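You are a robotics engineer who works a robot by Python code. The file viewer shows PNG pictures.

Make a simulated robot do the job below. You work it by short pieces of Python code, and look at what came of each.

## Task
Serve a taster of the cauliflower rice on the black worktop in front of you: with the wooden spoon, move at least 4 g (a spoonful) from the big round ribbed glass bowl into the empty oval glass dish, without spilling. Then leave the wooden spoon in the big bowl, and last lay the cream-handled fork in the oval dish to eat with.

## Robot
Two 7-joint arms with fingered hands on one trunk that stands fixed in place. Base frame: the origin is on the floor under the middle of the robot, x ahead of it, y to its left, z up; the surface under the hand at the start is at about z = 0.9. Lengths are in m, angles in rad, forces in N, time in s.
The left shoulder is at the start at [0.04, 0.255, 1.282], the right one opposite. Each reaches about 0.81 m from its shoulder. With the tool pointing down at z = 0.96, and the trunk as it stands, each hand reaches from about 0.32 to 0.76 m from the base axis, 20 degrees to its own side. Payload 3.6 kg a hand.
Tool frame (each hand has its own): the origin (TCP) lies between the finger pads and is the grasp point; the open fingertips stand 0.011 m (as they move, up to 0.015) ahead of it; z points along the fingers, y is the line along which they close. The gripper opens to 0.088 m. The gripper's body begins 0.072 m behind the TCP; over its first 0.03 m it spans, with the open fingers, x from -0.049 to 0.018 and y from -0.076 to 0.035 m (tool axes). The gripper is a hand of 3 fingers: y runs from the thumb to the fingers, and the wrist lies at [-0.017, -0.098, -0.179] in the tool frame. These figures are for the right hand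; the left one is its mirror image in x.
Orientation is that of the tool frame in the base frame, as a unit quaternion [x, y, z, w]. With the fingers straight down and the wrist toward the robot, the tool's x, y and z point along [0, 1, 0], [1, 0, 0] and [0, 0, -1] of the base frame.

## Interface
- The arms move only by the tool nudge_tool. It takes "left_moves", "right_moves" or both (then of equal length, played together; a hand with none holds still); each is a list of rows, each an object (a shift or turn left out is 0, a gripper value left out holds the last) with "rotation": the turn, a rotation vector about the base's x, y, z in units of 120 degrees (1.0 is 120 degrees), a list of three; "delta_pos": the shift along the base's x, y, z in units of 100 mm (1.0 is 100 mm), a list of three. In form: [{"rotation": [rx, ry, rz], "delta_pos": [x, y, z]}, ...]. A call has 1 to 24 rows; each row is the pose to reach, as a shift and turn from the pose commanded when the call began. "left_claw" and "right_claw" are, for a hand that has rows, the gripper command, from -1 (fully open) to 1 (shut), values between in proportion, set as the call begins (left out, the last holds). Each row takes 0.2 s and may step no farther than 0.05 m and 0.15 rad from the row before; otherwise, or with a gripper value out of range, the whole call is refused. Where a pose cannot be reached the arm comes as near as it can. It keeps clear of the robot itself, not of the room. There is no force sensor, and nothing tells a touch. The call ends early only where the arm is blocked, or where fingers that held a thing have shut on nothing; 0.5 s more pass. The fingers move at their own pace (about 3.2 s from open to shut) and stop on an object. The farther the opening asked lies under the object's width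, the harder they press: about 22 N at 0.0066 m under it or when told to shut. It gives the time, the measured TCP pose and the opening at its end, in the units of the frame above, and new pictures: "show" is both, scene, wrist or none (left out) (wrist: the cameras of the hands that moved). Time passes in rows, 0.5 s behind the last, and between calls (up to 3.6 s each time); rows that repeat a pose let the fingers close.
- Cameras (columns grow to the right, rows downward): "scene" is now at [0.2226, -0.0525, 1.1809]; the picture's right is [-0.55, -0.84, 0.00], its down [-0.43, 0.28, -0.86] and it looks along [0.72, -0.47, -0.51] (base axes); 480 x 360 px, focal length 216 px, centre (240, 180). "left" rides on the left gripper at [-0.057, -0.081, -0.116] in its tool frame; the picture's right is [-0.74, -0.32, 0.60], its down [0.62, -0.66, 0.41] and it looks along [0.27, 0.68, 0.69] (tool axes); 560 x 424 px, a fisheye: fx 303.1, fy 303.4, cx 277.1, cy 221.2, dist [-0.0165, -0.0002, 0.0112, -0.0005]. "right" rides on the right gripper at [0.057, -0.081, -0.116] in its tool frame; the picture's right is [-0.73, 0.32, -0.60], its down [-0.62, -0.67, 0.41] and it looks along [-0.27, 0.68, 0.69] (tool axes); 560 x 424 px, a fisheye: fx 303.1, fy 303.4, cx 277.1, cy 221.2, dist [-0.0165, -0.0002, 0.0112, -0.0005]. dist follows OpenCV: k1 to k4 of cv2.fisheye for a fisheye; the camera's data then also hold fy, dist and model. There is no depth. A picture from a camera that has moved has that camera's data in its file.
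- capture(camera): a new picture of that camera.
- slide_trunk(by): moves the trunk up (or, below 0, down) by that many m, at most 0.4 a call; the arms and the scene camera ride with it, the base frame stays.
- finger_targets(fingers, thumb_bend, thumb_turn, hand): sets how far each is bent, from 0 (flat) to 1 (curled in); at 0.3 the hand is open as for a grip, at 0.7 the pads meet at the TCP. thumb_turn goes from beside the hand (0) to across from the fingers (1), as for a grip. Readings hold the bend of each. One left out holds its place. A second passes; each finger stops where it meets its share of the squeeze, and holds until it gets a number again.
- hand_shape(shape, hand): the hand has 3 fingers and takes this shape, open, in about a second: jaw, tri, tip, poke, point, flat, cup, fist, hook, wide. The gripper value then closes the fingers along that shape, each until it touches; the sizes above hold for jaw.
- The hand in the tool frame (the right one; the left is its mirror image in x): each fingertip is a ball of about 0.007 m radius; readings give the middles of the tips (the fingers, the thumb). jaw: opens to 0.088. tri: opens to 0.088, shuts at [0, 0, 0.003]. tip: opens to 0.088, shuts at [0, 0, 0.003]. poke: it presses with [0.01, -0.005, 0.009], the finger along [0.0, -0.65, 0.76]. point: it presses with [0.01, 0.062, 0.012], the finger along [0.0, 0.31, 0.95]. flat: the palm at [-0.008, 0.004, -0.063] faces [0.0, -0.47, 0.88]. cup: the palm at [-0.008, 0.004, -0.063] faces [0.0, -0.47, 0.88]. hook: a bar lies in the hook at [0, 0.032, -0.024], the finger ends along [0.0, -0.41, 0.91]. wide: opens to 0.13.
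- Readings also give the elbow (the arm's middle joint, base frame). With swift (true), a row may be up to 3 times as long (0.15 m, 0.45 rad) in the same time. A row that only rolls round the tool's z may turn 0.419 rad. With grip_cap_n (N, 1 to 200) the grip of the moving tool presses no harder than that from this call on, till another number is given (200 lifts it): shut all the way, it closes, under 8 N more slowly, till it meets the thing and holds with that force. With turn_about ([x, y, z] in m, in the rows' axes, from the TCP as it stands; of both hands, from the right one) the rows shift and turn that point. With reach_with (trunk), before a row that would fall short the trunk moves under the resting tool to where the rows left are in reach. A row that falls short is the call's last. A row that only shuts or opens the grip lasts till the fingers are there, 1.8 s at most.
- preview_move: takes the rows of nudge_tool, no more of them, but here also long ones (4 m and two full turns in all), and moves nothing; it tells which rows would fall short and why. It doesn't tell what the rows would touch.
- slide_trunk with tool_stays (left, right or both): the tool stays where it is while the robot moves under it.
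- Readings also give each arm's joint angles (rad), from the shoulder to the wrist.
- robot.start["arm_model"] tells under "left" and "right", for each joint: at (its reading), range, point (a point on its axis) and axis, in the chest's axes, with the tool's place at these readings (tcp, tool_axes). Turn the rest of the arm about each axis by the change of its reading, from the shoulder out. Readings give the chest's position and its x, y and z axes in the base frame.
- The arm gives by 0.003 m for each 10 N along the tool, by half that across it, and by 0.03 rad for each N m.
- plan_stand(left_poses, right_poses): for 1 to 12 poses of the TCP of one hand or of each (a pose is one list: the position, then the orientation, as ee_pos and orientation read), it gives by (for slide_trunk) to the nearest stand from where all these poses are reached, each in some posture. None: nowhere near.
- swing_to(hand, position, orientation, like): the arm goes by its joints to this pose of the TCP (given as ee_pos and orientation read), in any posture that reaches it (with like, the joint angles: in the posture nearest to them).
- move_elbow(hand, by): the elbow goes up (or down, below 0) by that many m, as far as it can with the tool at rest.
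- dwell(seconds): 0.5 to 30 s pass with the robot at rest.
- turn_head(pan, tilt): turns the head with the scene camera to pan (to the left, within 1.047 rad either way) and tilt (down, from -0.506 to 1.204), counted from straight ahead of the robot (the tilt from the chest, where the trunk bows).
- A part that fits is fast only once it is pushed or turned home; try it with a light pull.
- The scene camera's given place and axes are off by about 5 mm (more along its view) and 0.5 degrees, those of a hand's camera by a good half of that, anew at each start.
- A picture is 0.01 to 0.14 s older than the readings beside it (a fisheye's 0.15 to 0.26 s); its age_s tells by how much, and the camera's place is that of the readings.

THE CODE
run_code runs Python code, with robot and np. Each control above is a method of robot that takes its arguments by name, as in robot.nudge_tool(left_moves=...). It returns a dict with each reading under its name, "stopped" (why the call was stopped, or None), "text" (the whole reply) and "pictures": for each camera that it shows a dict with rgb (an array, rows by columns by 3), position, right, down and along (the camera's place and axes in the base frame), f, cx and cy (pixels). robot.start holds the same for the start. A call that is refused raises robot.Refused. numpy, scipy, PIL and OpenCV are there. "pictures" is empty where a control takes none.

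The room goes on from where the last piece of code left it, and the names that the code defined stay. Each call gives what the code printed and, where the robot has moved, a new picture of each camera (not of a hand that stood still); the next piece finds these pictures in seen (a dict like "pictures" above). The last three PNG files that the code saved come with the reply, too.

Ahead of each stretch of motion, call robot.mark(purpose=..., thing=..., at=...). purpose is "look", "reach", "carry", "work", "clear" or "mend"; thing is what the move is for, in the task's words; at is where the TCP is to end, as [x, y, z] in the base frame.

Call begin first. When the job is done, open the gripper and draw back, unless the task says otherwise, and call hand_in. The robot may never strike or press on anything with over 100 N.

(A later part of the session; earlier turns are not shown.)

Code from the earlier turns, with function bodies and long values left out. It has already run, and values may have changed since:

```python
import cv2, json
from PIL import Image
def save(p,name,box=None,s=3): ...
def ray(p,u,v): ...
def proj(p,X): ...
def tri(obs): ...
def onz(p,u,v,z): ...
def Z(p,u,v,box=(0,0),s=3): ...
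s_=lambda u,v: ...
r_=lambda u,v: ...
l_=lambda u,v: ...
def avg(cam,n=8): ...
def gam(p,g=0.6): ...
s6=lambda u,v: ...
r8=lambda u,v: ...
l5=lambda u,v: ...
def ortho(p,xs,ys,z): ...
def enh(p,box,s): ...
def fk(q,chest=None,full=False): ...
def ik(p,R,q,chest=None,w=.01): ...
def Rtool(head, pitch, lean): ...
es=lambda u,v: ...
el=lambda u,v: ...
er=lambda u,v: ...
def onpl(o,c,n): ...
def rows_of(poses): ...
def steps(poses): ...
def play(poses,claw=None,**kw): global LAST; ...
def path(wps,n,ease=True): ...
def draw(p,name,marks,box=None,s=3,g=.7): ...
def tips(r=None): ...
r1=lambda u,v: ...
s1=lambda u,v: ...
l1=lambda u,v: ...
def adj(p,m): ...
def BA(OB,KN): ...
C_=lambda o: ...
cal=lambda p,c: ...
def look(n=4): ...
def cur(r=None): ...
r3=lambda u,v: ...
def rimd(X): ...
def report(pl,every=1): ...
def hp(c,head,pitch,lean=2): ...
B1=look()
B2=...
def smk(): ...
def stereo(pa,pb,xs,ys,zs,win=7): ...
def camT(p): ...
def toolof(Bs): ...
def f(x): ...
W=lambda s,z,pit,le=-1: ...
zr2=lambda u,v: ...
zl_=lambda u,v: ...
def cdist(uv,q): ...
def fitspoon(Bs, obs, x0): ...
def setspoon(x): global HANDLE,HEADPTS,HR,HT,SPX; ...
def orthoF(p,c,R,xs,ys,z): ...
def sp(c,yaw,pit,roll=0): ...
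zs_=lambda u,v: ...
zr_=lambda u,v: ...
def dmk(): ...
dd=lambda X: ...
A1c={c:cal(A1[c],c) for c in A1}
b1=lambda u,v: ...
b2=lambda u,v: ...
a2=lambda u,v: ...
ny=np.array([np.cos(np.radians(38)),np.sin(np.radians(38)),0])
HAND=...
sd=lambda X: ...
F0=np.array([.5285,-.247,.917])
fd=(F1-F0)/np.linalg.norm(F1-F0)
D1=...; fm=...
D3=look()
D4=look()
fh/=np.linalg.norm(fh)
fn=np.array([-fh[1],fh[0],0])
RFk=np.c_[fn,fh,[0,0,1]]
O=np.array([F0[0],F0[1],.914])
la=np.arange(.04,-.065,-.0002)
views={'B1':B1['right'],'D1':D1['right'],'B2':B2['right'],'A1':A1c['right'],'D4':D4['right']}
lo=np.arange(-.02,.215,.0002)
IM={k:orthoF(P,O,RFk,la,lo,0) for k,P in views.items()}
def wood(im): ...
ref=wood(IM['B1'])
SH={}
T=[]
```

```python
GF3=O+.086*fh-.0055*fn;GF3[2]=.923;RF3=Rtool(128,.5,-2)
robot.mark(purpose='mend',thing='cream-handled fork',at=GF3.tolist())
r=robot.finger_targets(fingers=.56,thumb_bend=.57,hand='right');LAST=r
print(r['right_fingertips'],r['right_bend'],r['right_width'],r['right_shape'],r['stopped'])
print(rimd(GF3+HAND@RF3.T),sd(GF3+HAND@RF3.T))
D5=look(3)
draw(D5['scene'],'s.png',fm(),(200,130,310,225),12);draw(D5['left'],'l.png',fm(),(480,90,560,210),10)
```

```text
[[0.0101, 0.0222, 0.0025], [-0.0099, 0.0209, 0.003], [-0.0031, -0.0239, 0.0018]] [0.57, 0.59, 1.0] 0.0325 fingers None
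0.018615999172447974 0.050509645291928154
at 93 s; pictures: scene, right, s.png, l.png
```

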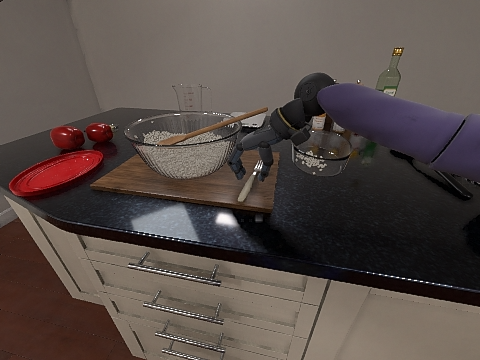

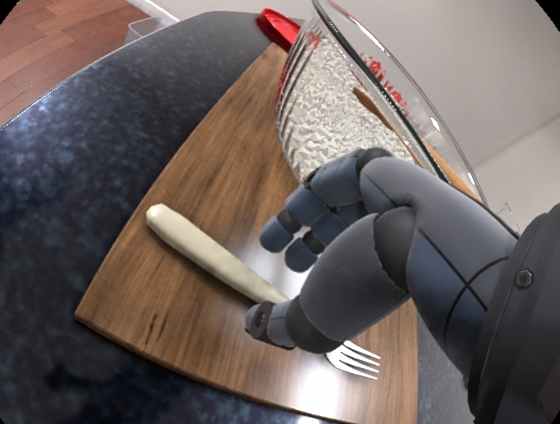

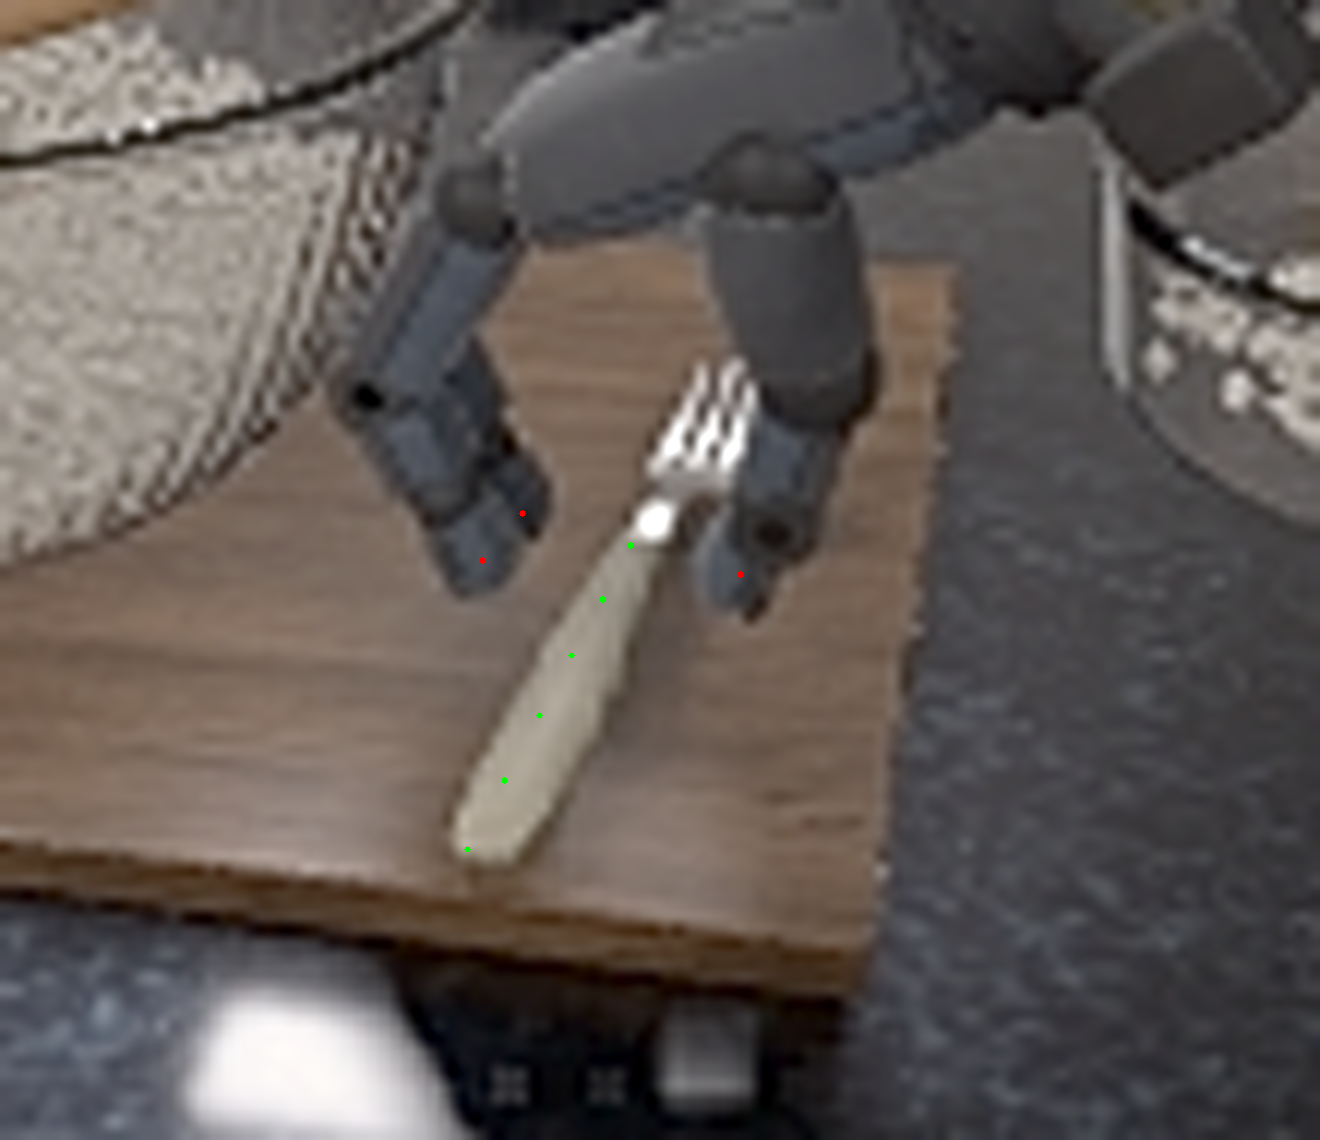

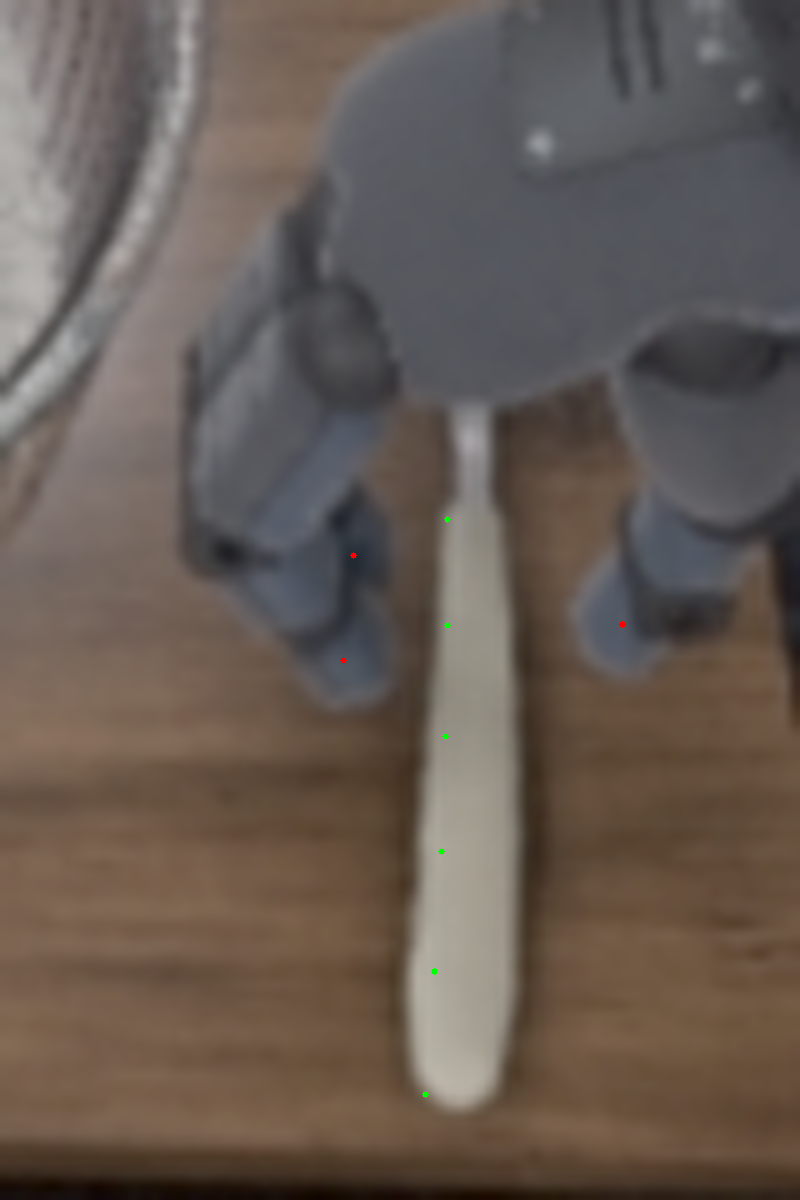

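```python
GF3=O+.085*fh-.0068*fn;GF3[2]=.9215;RF3=Rtool(128,.5,-2)
mid=GF3+[0,0,.011]
r=play(path([(mid-.002*fh,RF3),(GF3,RF3)],5))
D6=look(3)
draw(D6['scene'],'s.png',fm(),(200,130,310,225),12);draw(D6['left'],'l.png',fm(),(480,90,560,210),10);draw(D6['right'],'r.png',fm(),(80,130,480,400),3.5,1)
```

```text
t 95.3 stopped None pos [0.5762, -0.3188, 0.9248] err [ 0.0007 -0.0006  0.0033] rot [ 0.0058 -0.0045 -0.0017] w 0.0325 tips [[0.0101, 0.0222, 0.0025], [-0.0099, 0.0209, 0.003], [-0.0031, -0.0239, 0.0018]] q [0.71, 0.611, -0.473, 1.279, 1.042, -1.154, -0.511] elbow [0.2225, -0.4227, 1.0892]
at 95 s; pictures: scene, right, s.png, l.png, r.png
```

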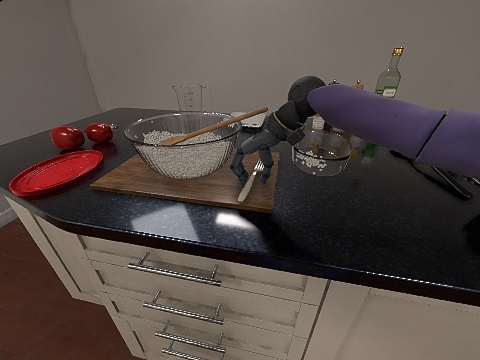

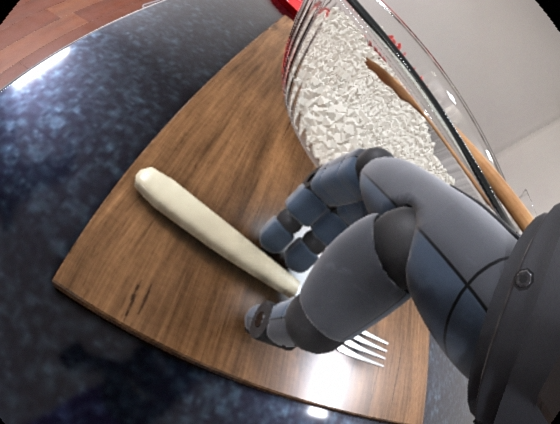

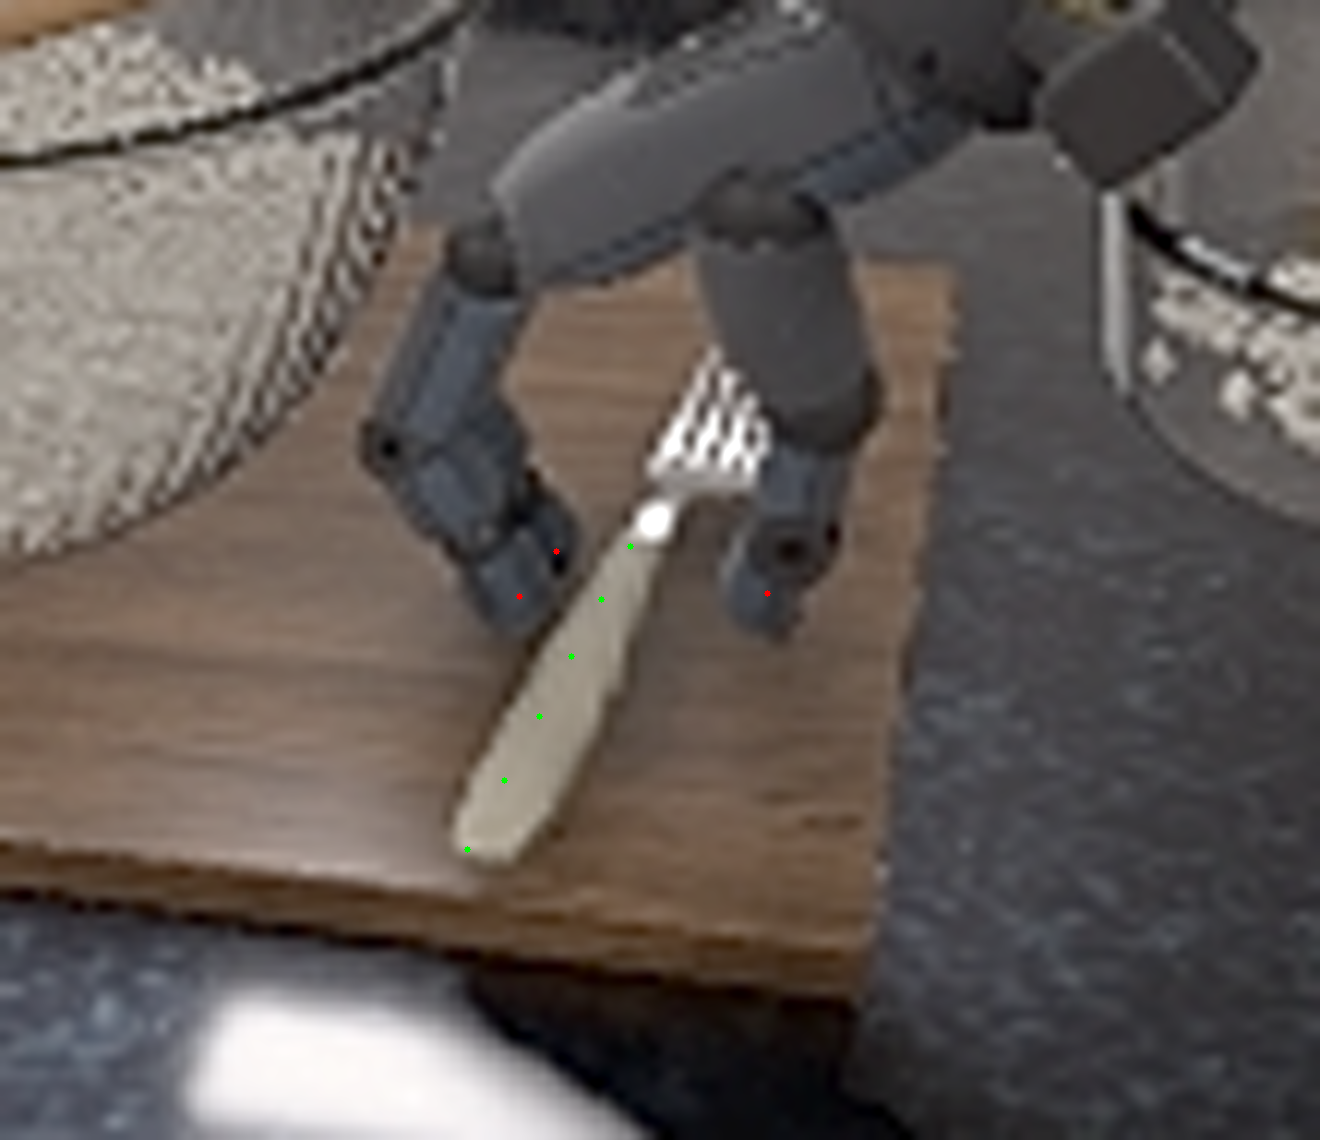

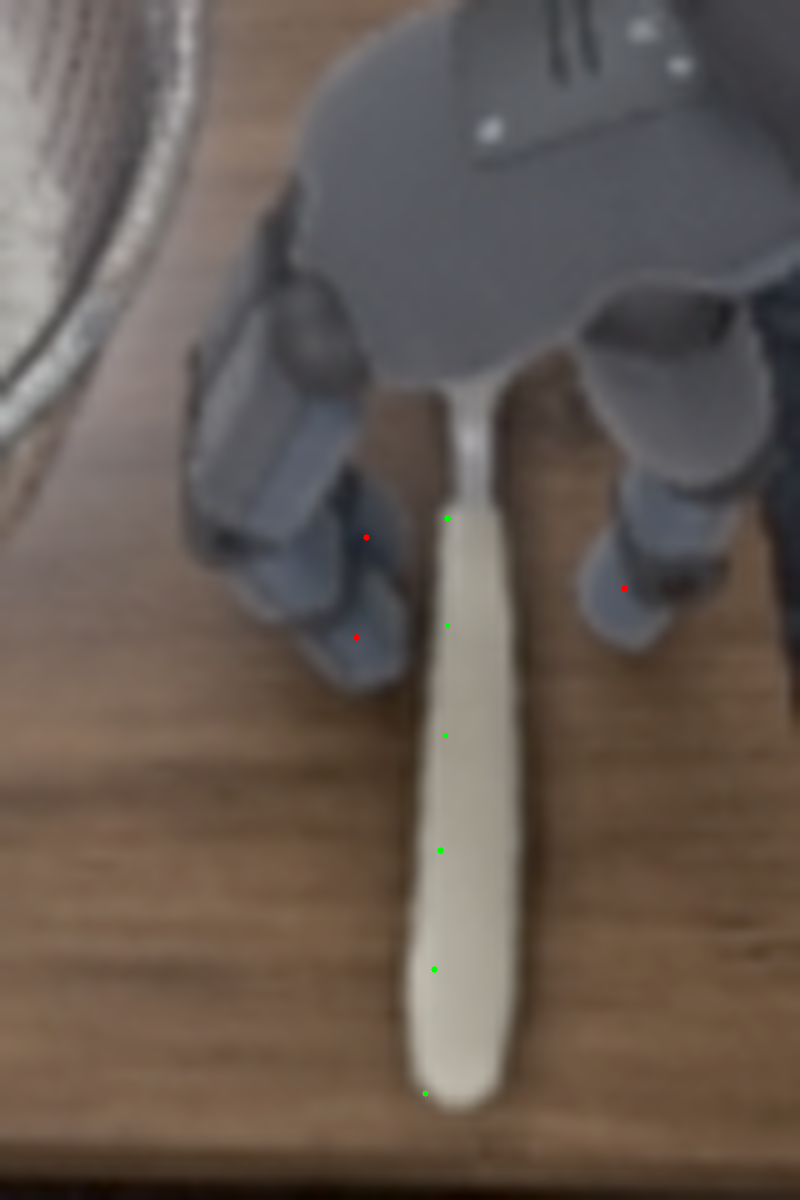

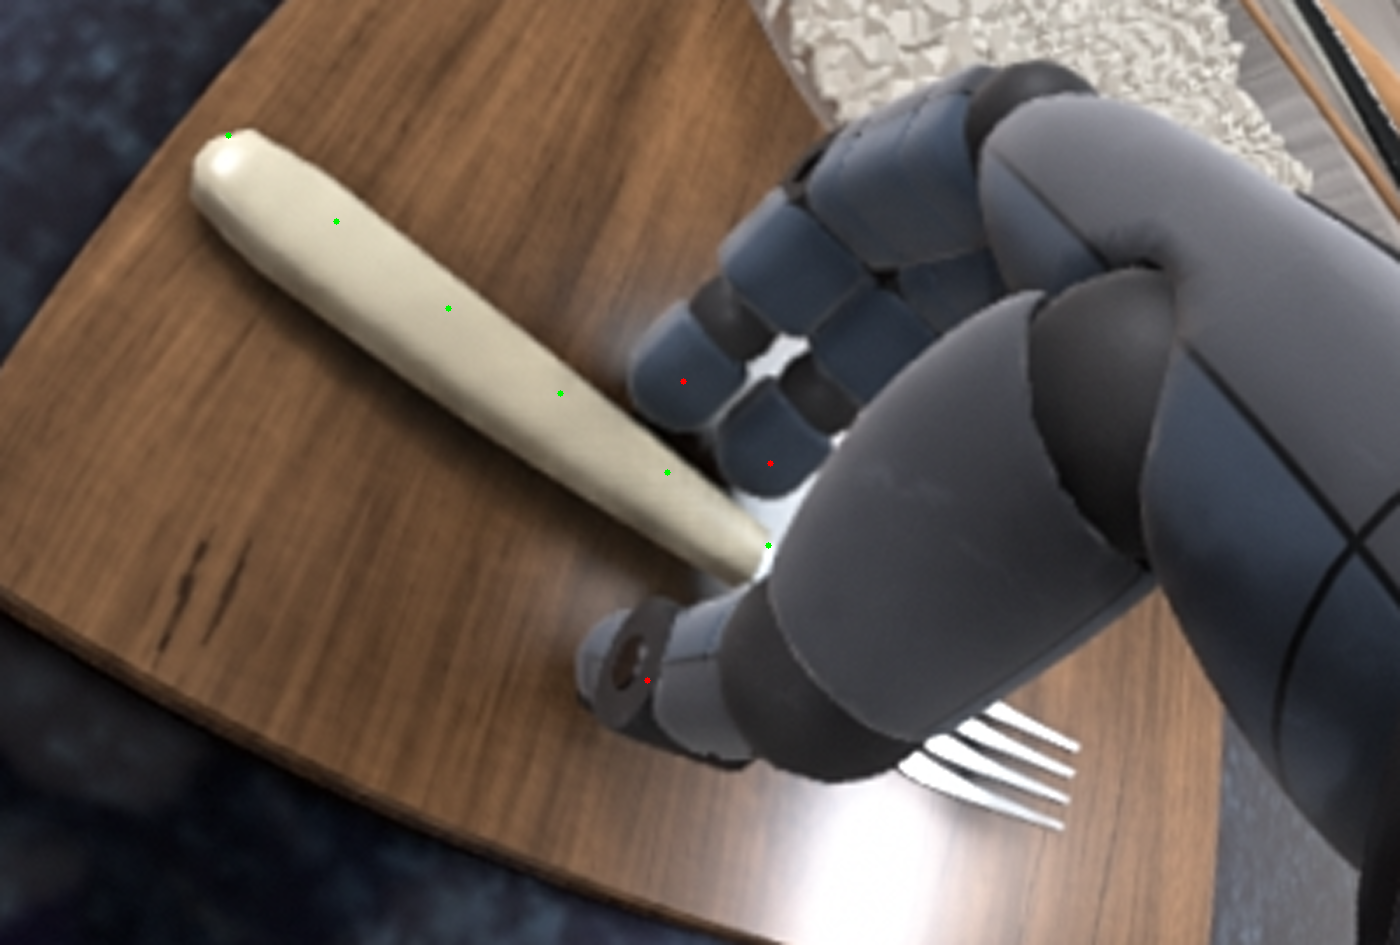

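```python
r=robot.finger_targets(fingers=.625,thumb_bend=.725,hand='right');LAST=r
print(r['right_fingertips'],r['right_bend'],r['right_width'],r['right_ee_pos'],r['stopped'])
D7=look(3)
draw(D7['scene'],'s.png',fm(),(200,130,310,225),12);draw(D7['left'],'l.png',fm(),(480,90,560,210),10);draw(D7['right'],'r.png',fm(),(80,130,480,400),3.5,1)
```

```text
[[0.0103, 0.0196, 0.0053], [-0.0102, 0.0194, 0.0048], [-0.0013, -0.0025, -0.0003]] [0.58, 0.73, 1.0] 0.0095 [0.5741, -0.319, 0.926] None
at 101 s; pictures: scene, right, s.png, l.png, r.png
```

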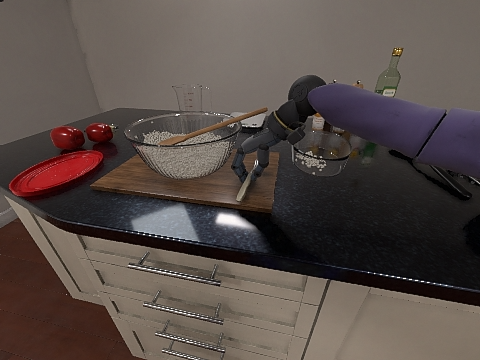

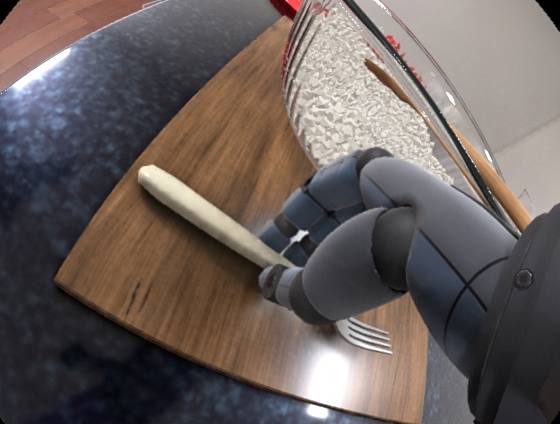

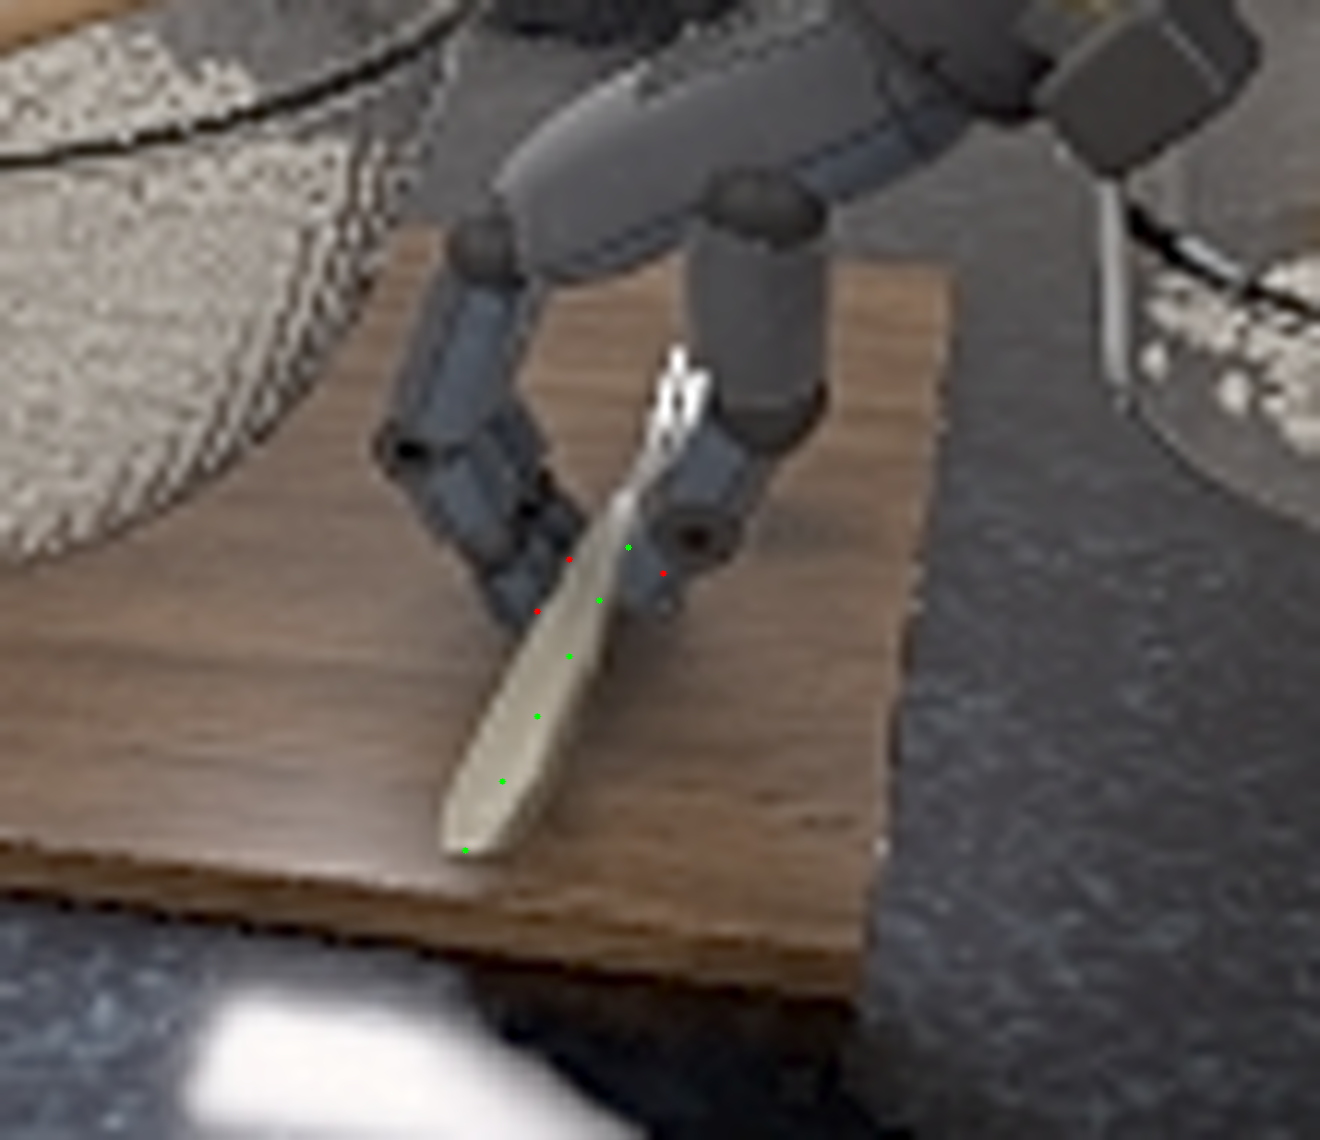

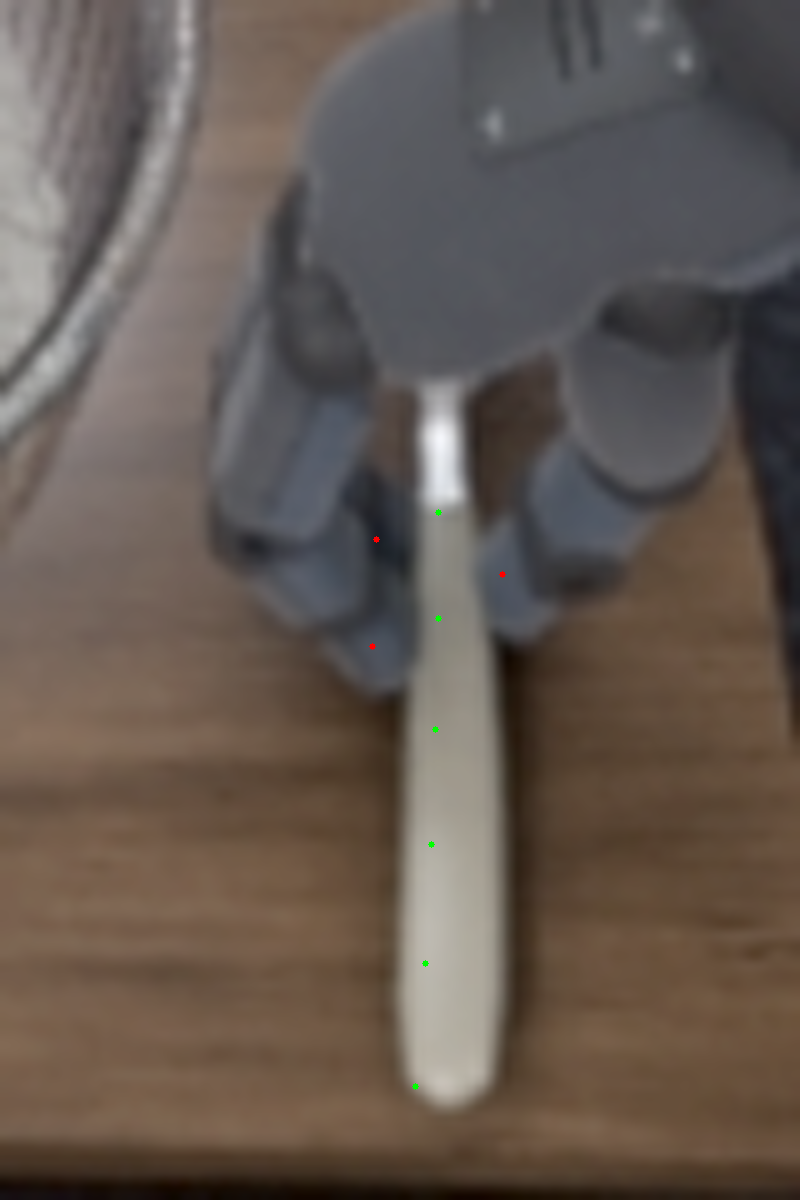

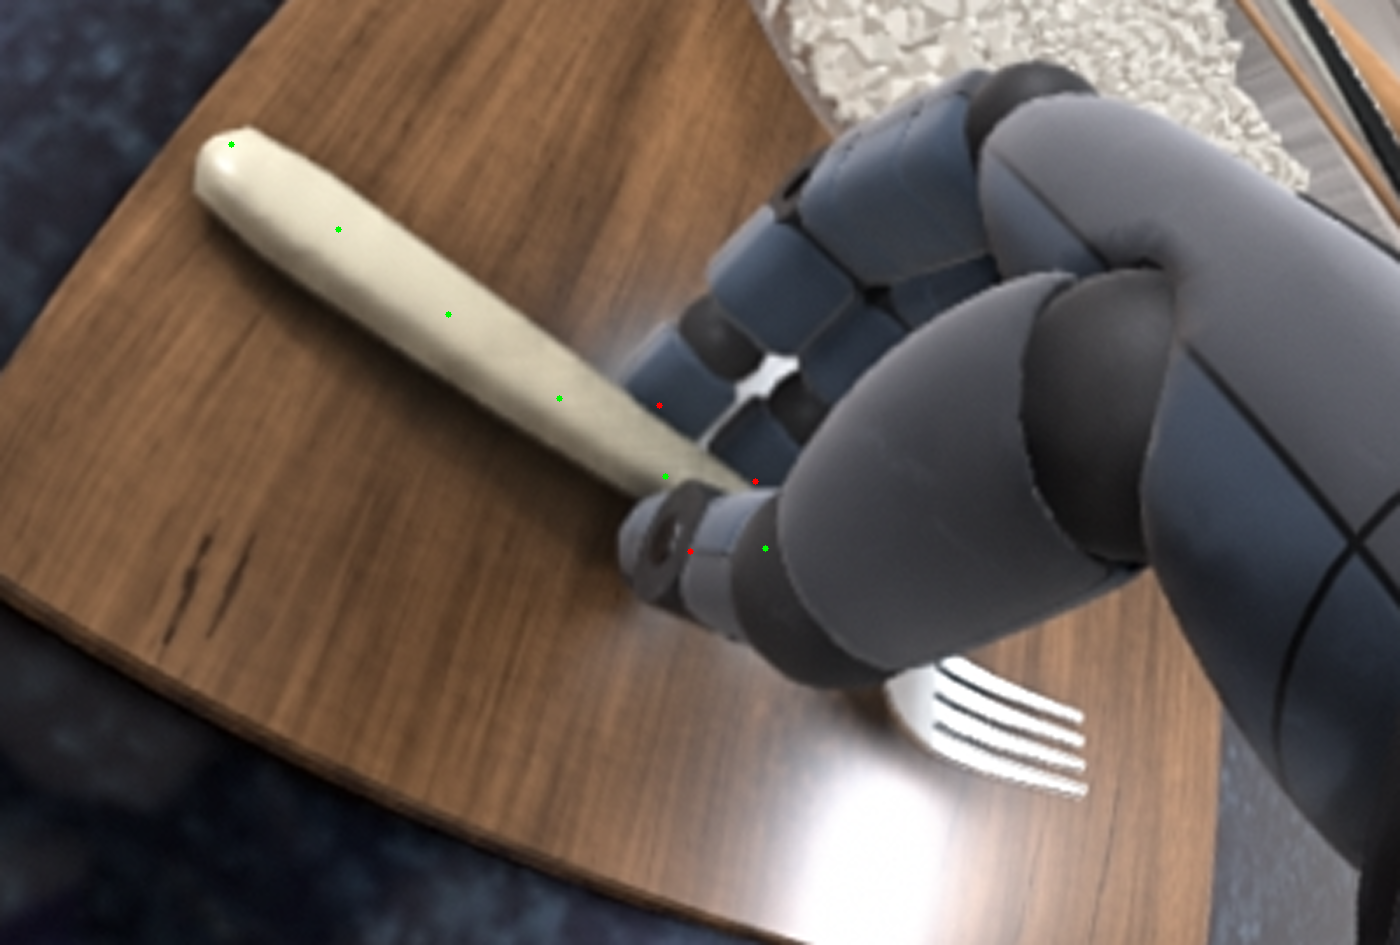

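```python
robot.mark(purpose='carry',thing='cream-handled fork',at=[.571,-.55,.93])
r=play([(GF3+[0,0,.004],RF3),(GF3-.001*ny+[0,0,.009],RF3),(GF3-.003*ny+[0,0,.015],RF3),(GF3-.006*ny+[0,0,.021],Rtool(128,.5,-1))])
D8=look(3)
draw(D8['scene'],'s.png',fm(),(200,120,310,215),12);draw(D8['left'],'l.png',fm(),(480,80,560,210),10);draw(D8['right'],'r.png',fm(),(80,130,480,400),3.5,1)
```

```text
t 101.8 stopped None pos [0.5698, -0.3229, 0.9451] err [-0.0009 -0.001   0.0026] rot [-0.0003 -0.0041 -0.0017] w 0.0127 tips [[0.0107, 0.0179, 0.0043], [-0.01, 0.0174, 0.0038], [-0.0011, -0.007, 0.0018]] q [0.703, 0.648, -0.452, 1.351, 1.058, -1.187, -0.48] elbow [0.2167, -0.4325, 1.0948]
at 102 s; pictures: scene, right, s.png, l.png, r.png
```

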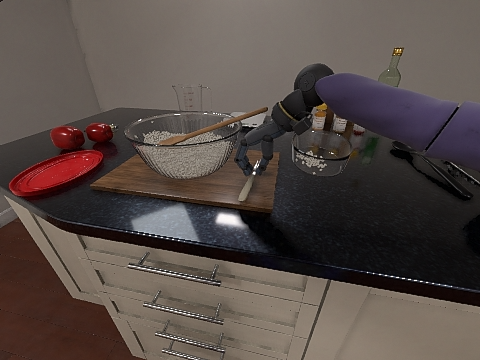

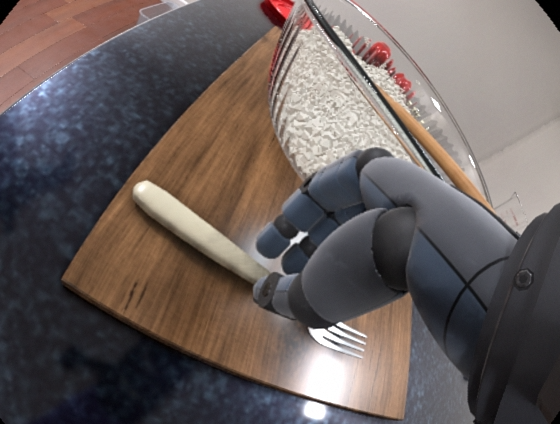

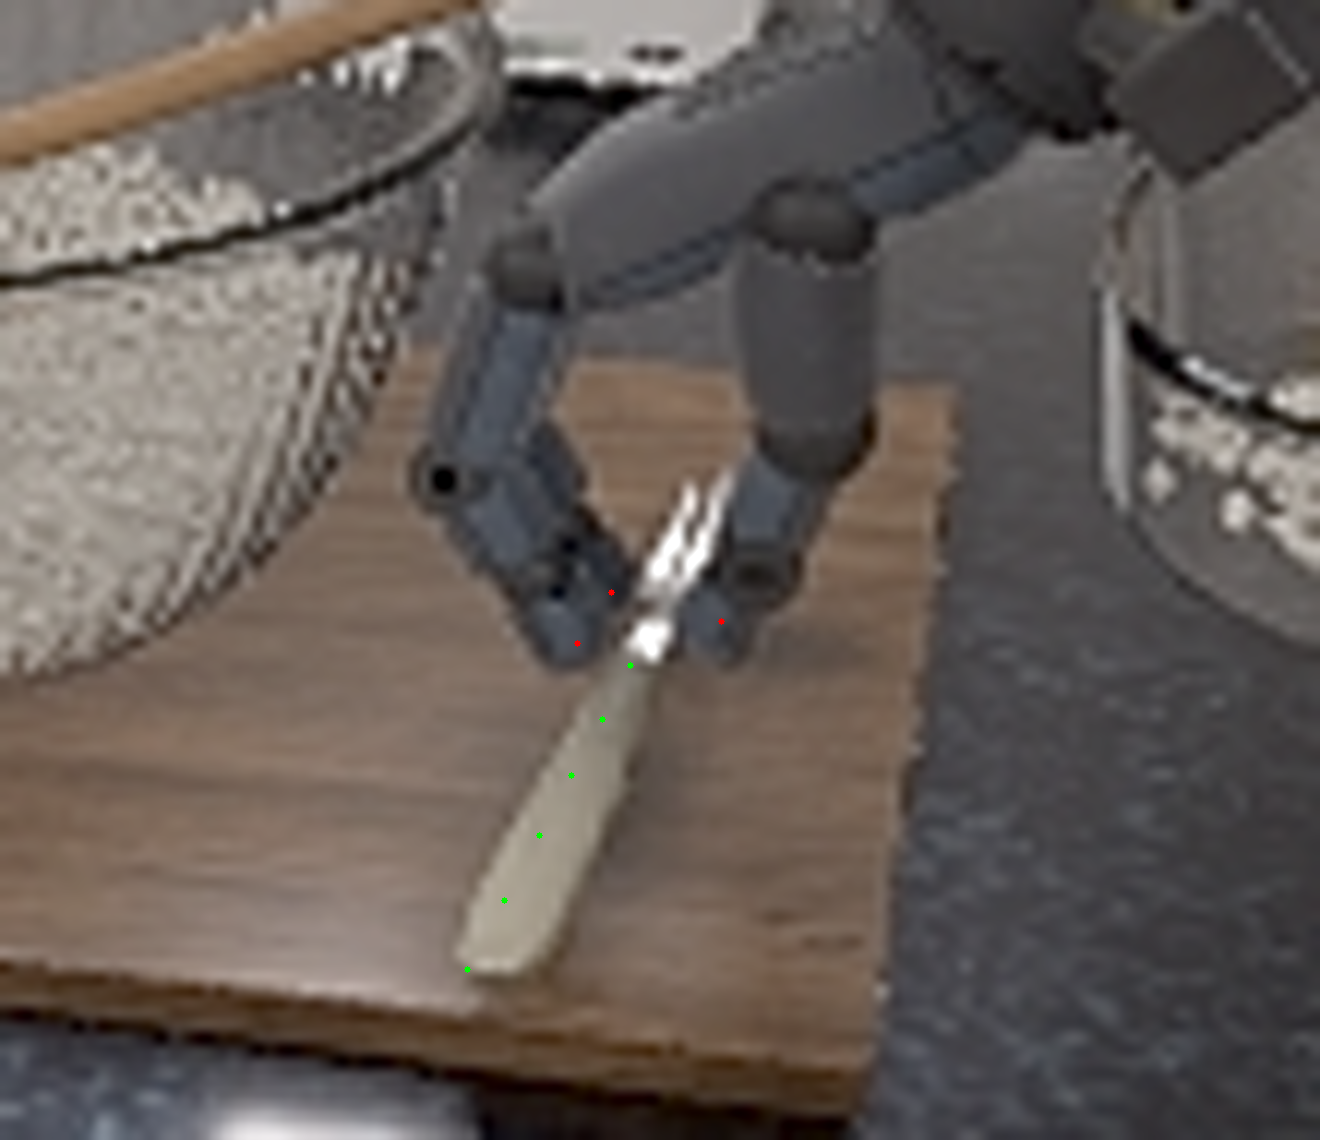

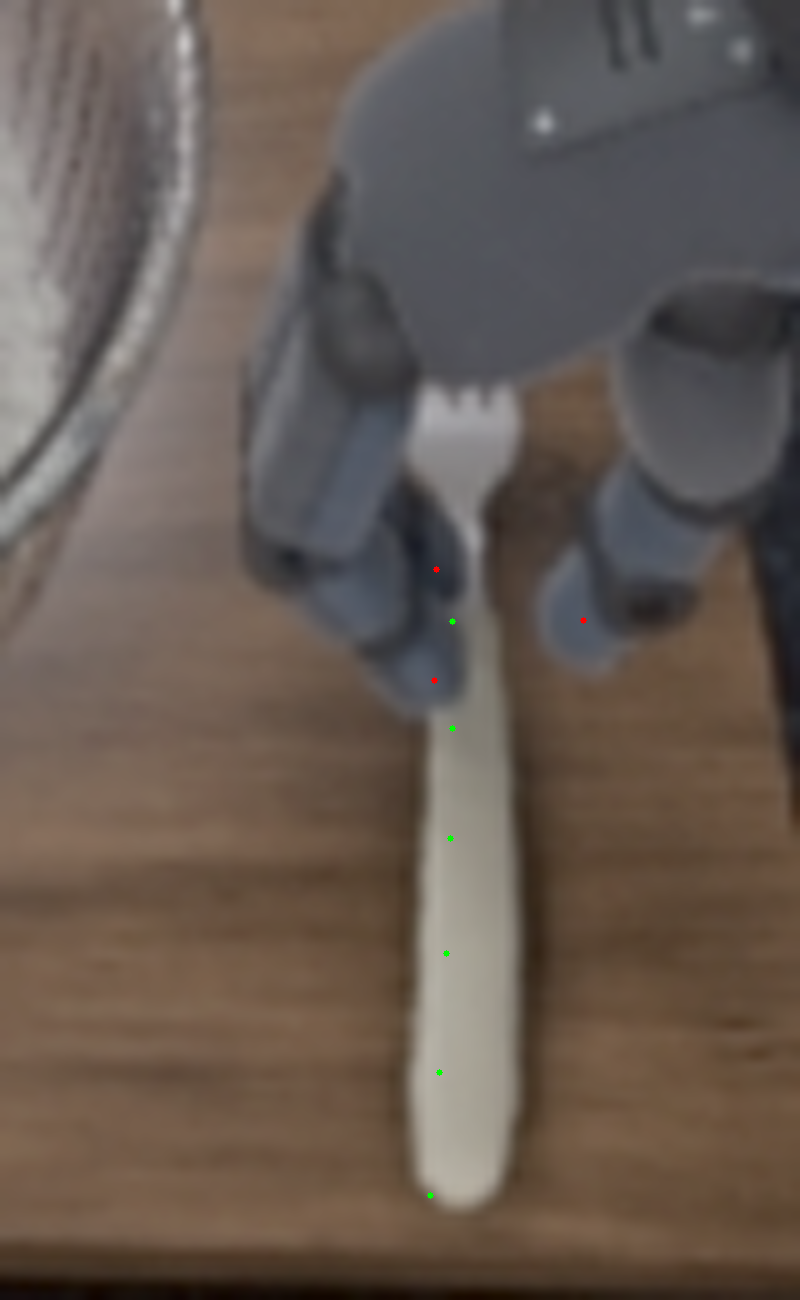

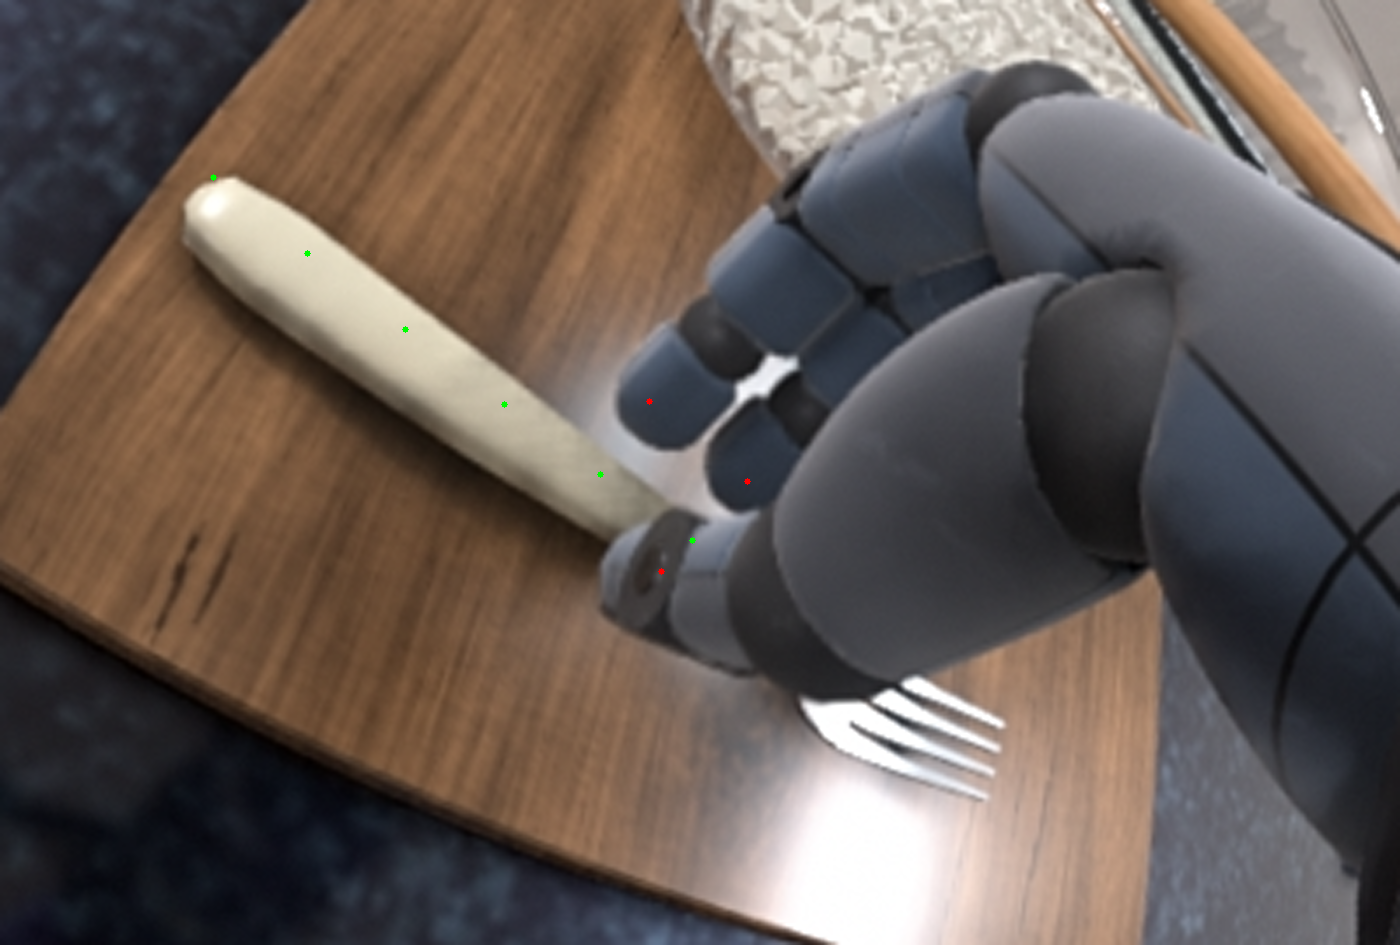

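```python
robot.mark(purpose='mend',thing='cream-handled fork',at=GF3.tolist())
GF4=GF3+[0,0,.0003]
r=play(path([(GF4+[0,0,.012],RF3),(GF4,RF3)],5),claw=.3)
r=robot.finger_targets(fingers=.68,thumb_bend=.785,hand='right');LAST=r
print(r['right_fingertips'],r['right_bend'],r['right_width'],r['right_ee_pos'],r['stopped'])
D9=look(3)
draw(D9['scene'],'s.png',fm(),(200,130,310,225),12);draw(D9['left'],'l.png',fm(),(480,90,560,210),10);draw(D9['right'],'r.png',fm(),(80,130,480,400),3.5,1)
```

```text
t 103.4 stopped None pos [0.575, -0.3171, 0.9246] err [-0.0005  0.0011  0.0028] rot [ 0.0005 -0.0063 -0.0016] w 0.0301 tips [[0.0101, 0.024, 0.0031], [-0.0103, 0.0235, 0.0036], [0.0004, -0.023, 0.0011]] q [0.707, 0.613, -0.473, 1.286, 1.038, -1.154, -0.508] elbow [0.2213, -0.4216, 1.0927]
[[0.0104, 0.0238, 0.0055], [-0.0102, 0.0244, 0.006], [0.0028, 0.0026, -0.0015]] [0.54, 0.77, 1.0] 0.0077 [0.5746, -0.3181, 0.9269] None
at 105 s; pictures: scene, right, s.png, l.png, r.png
```

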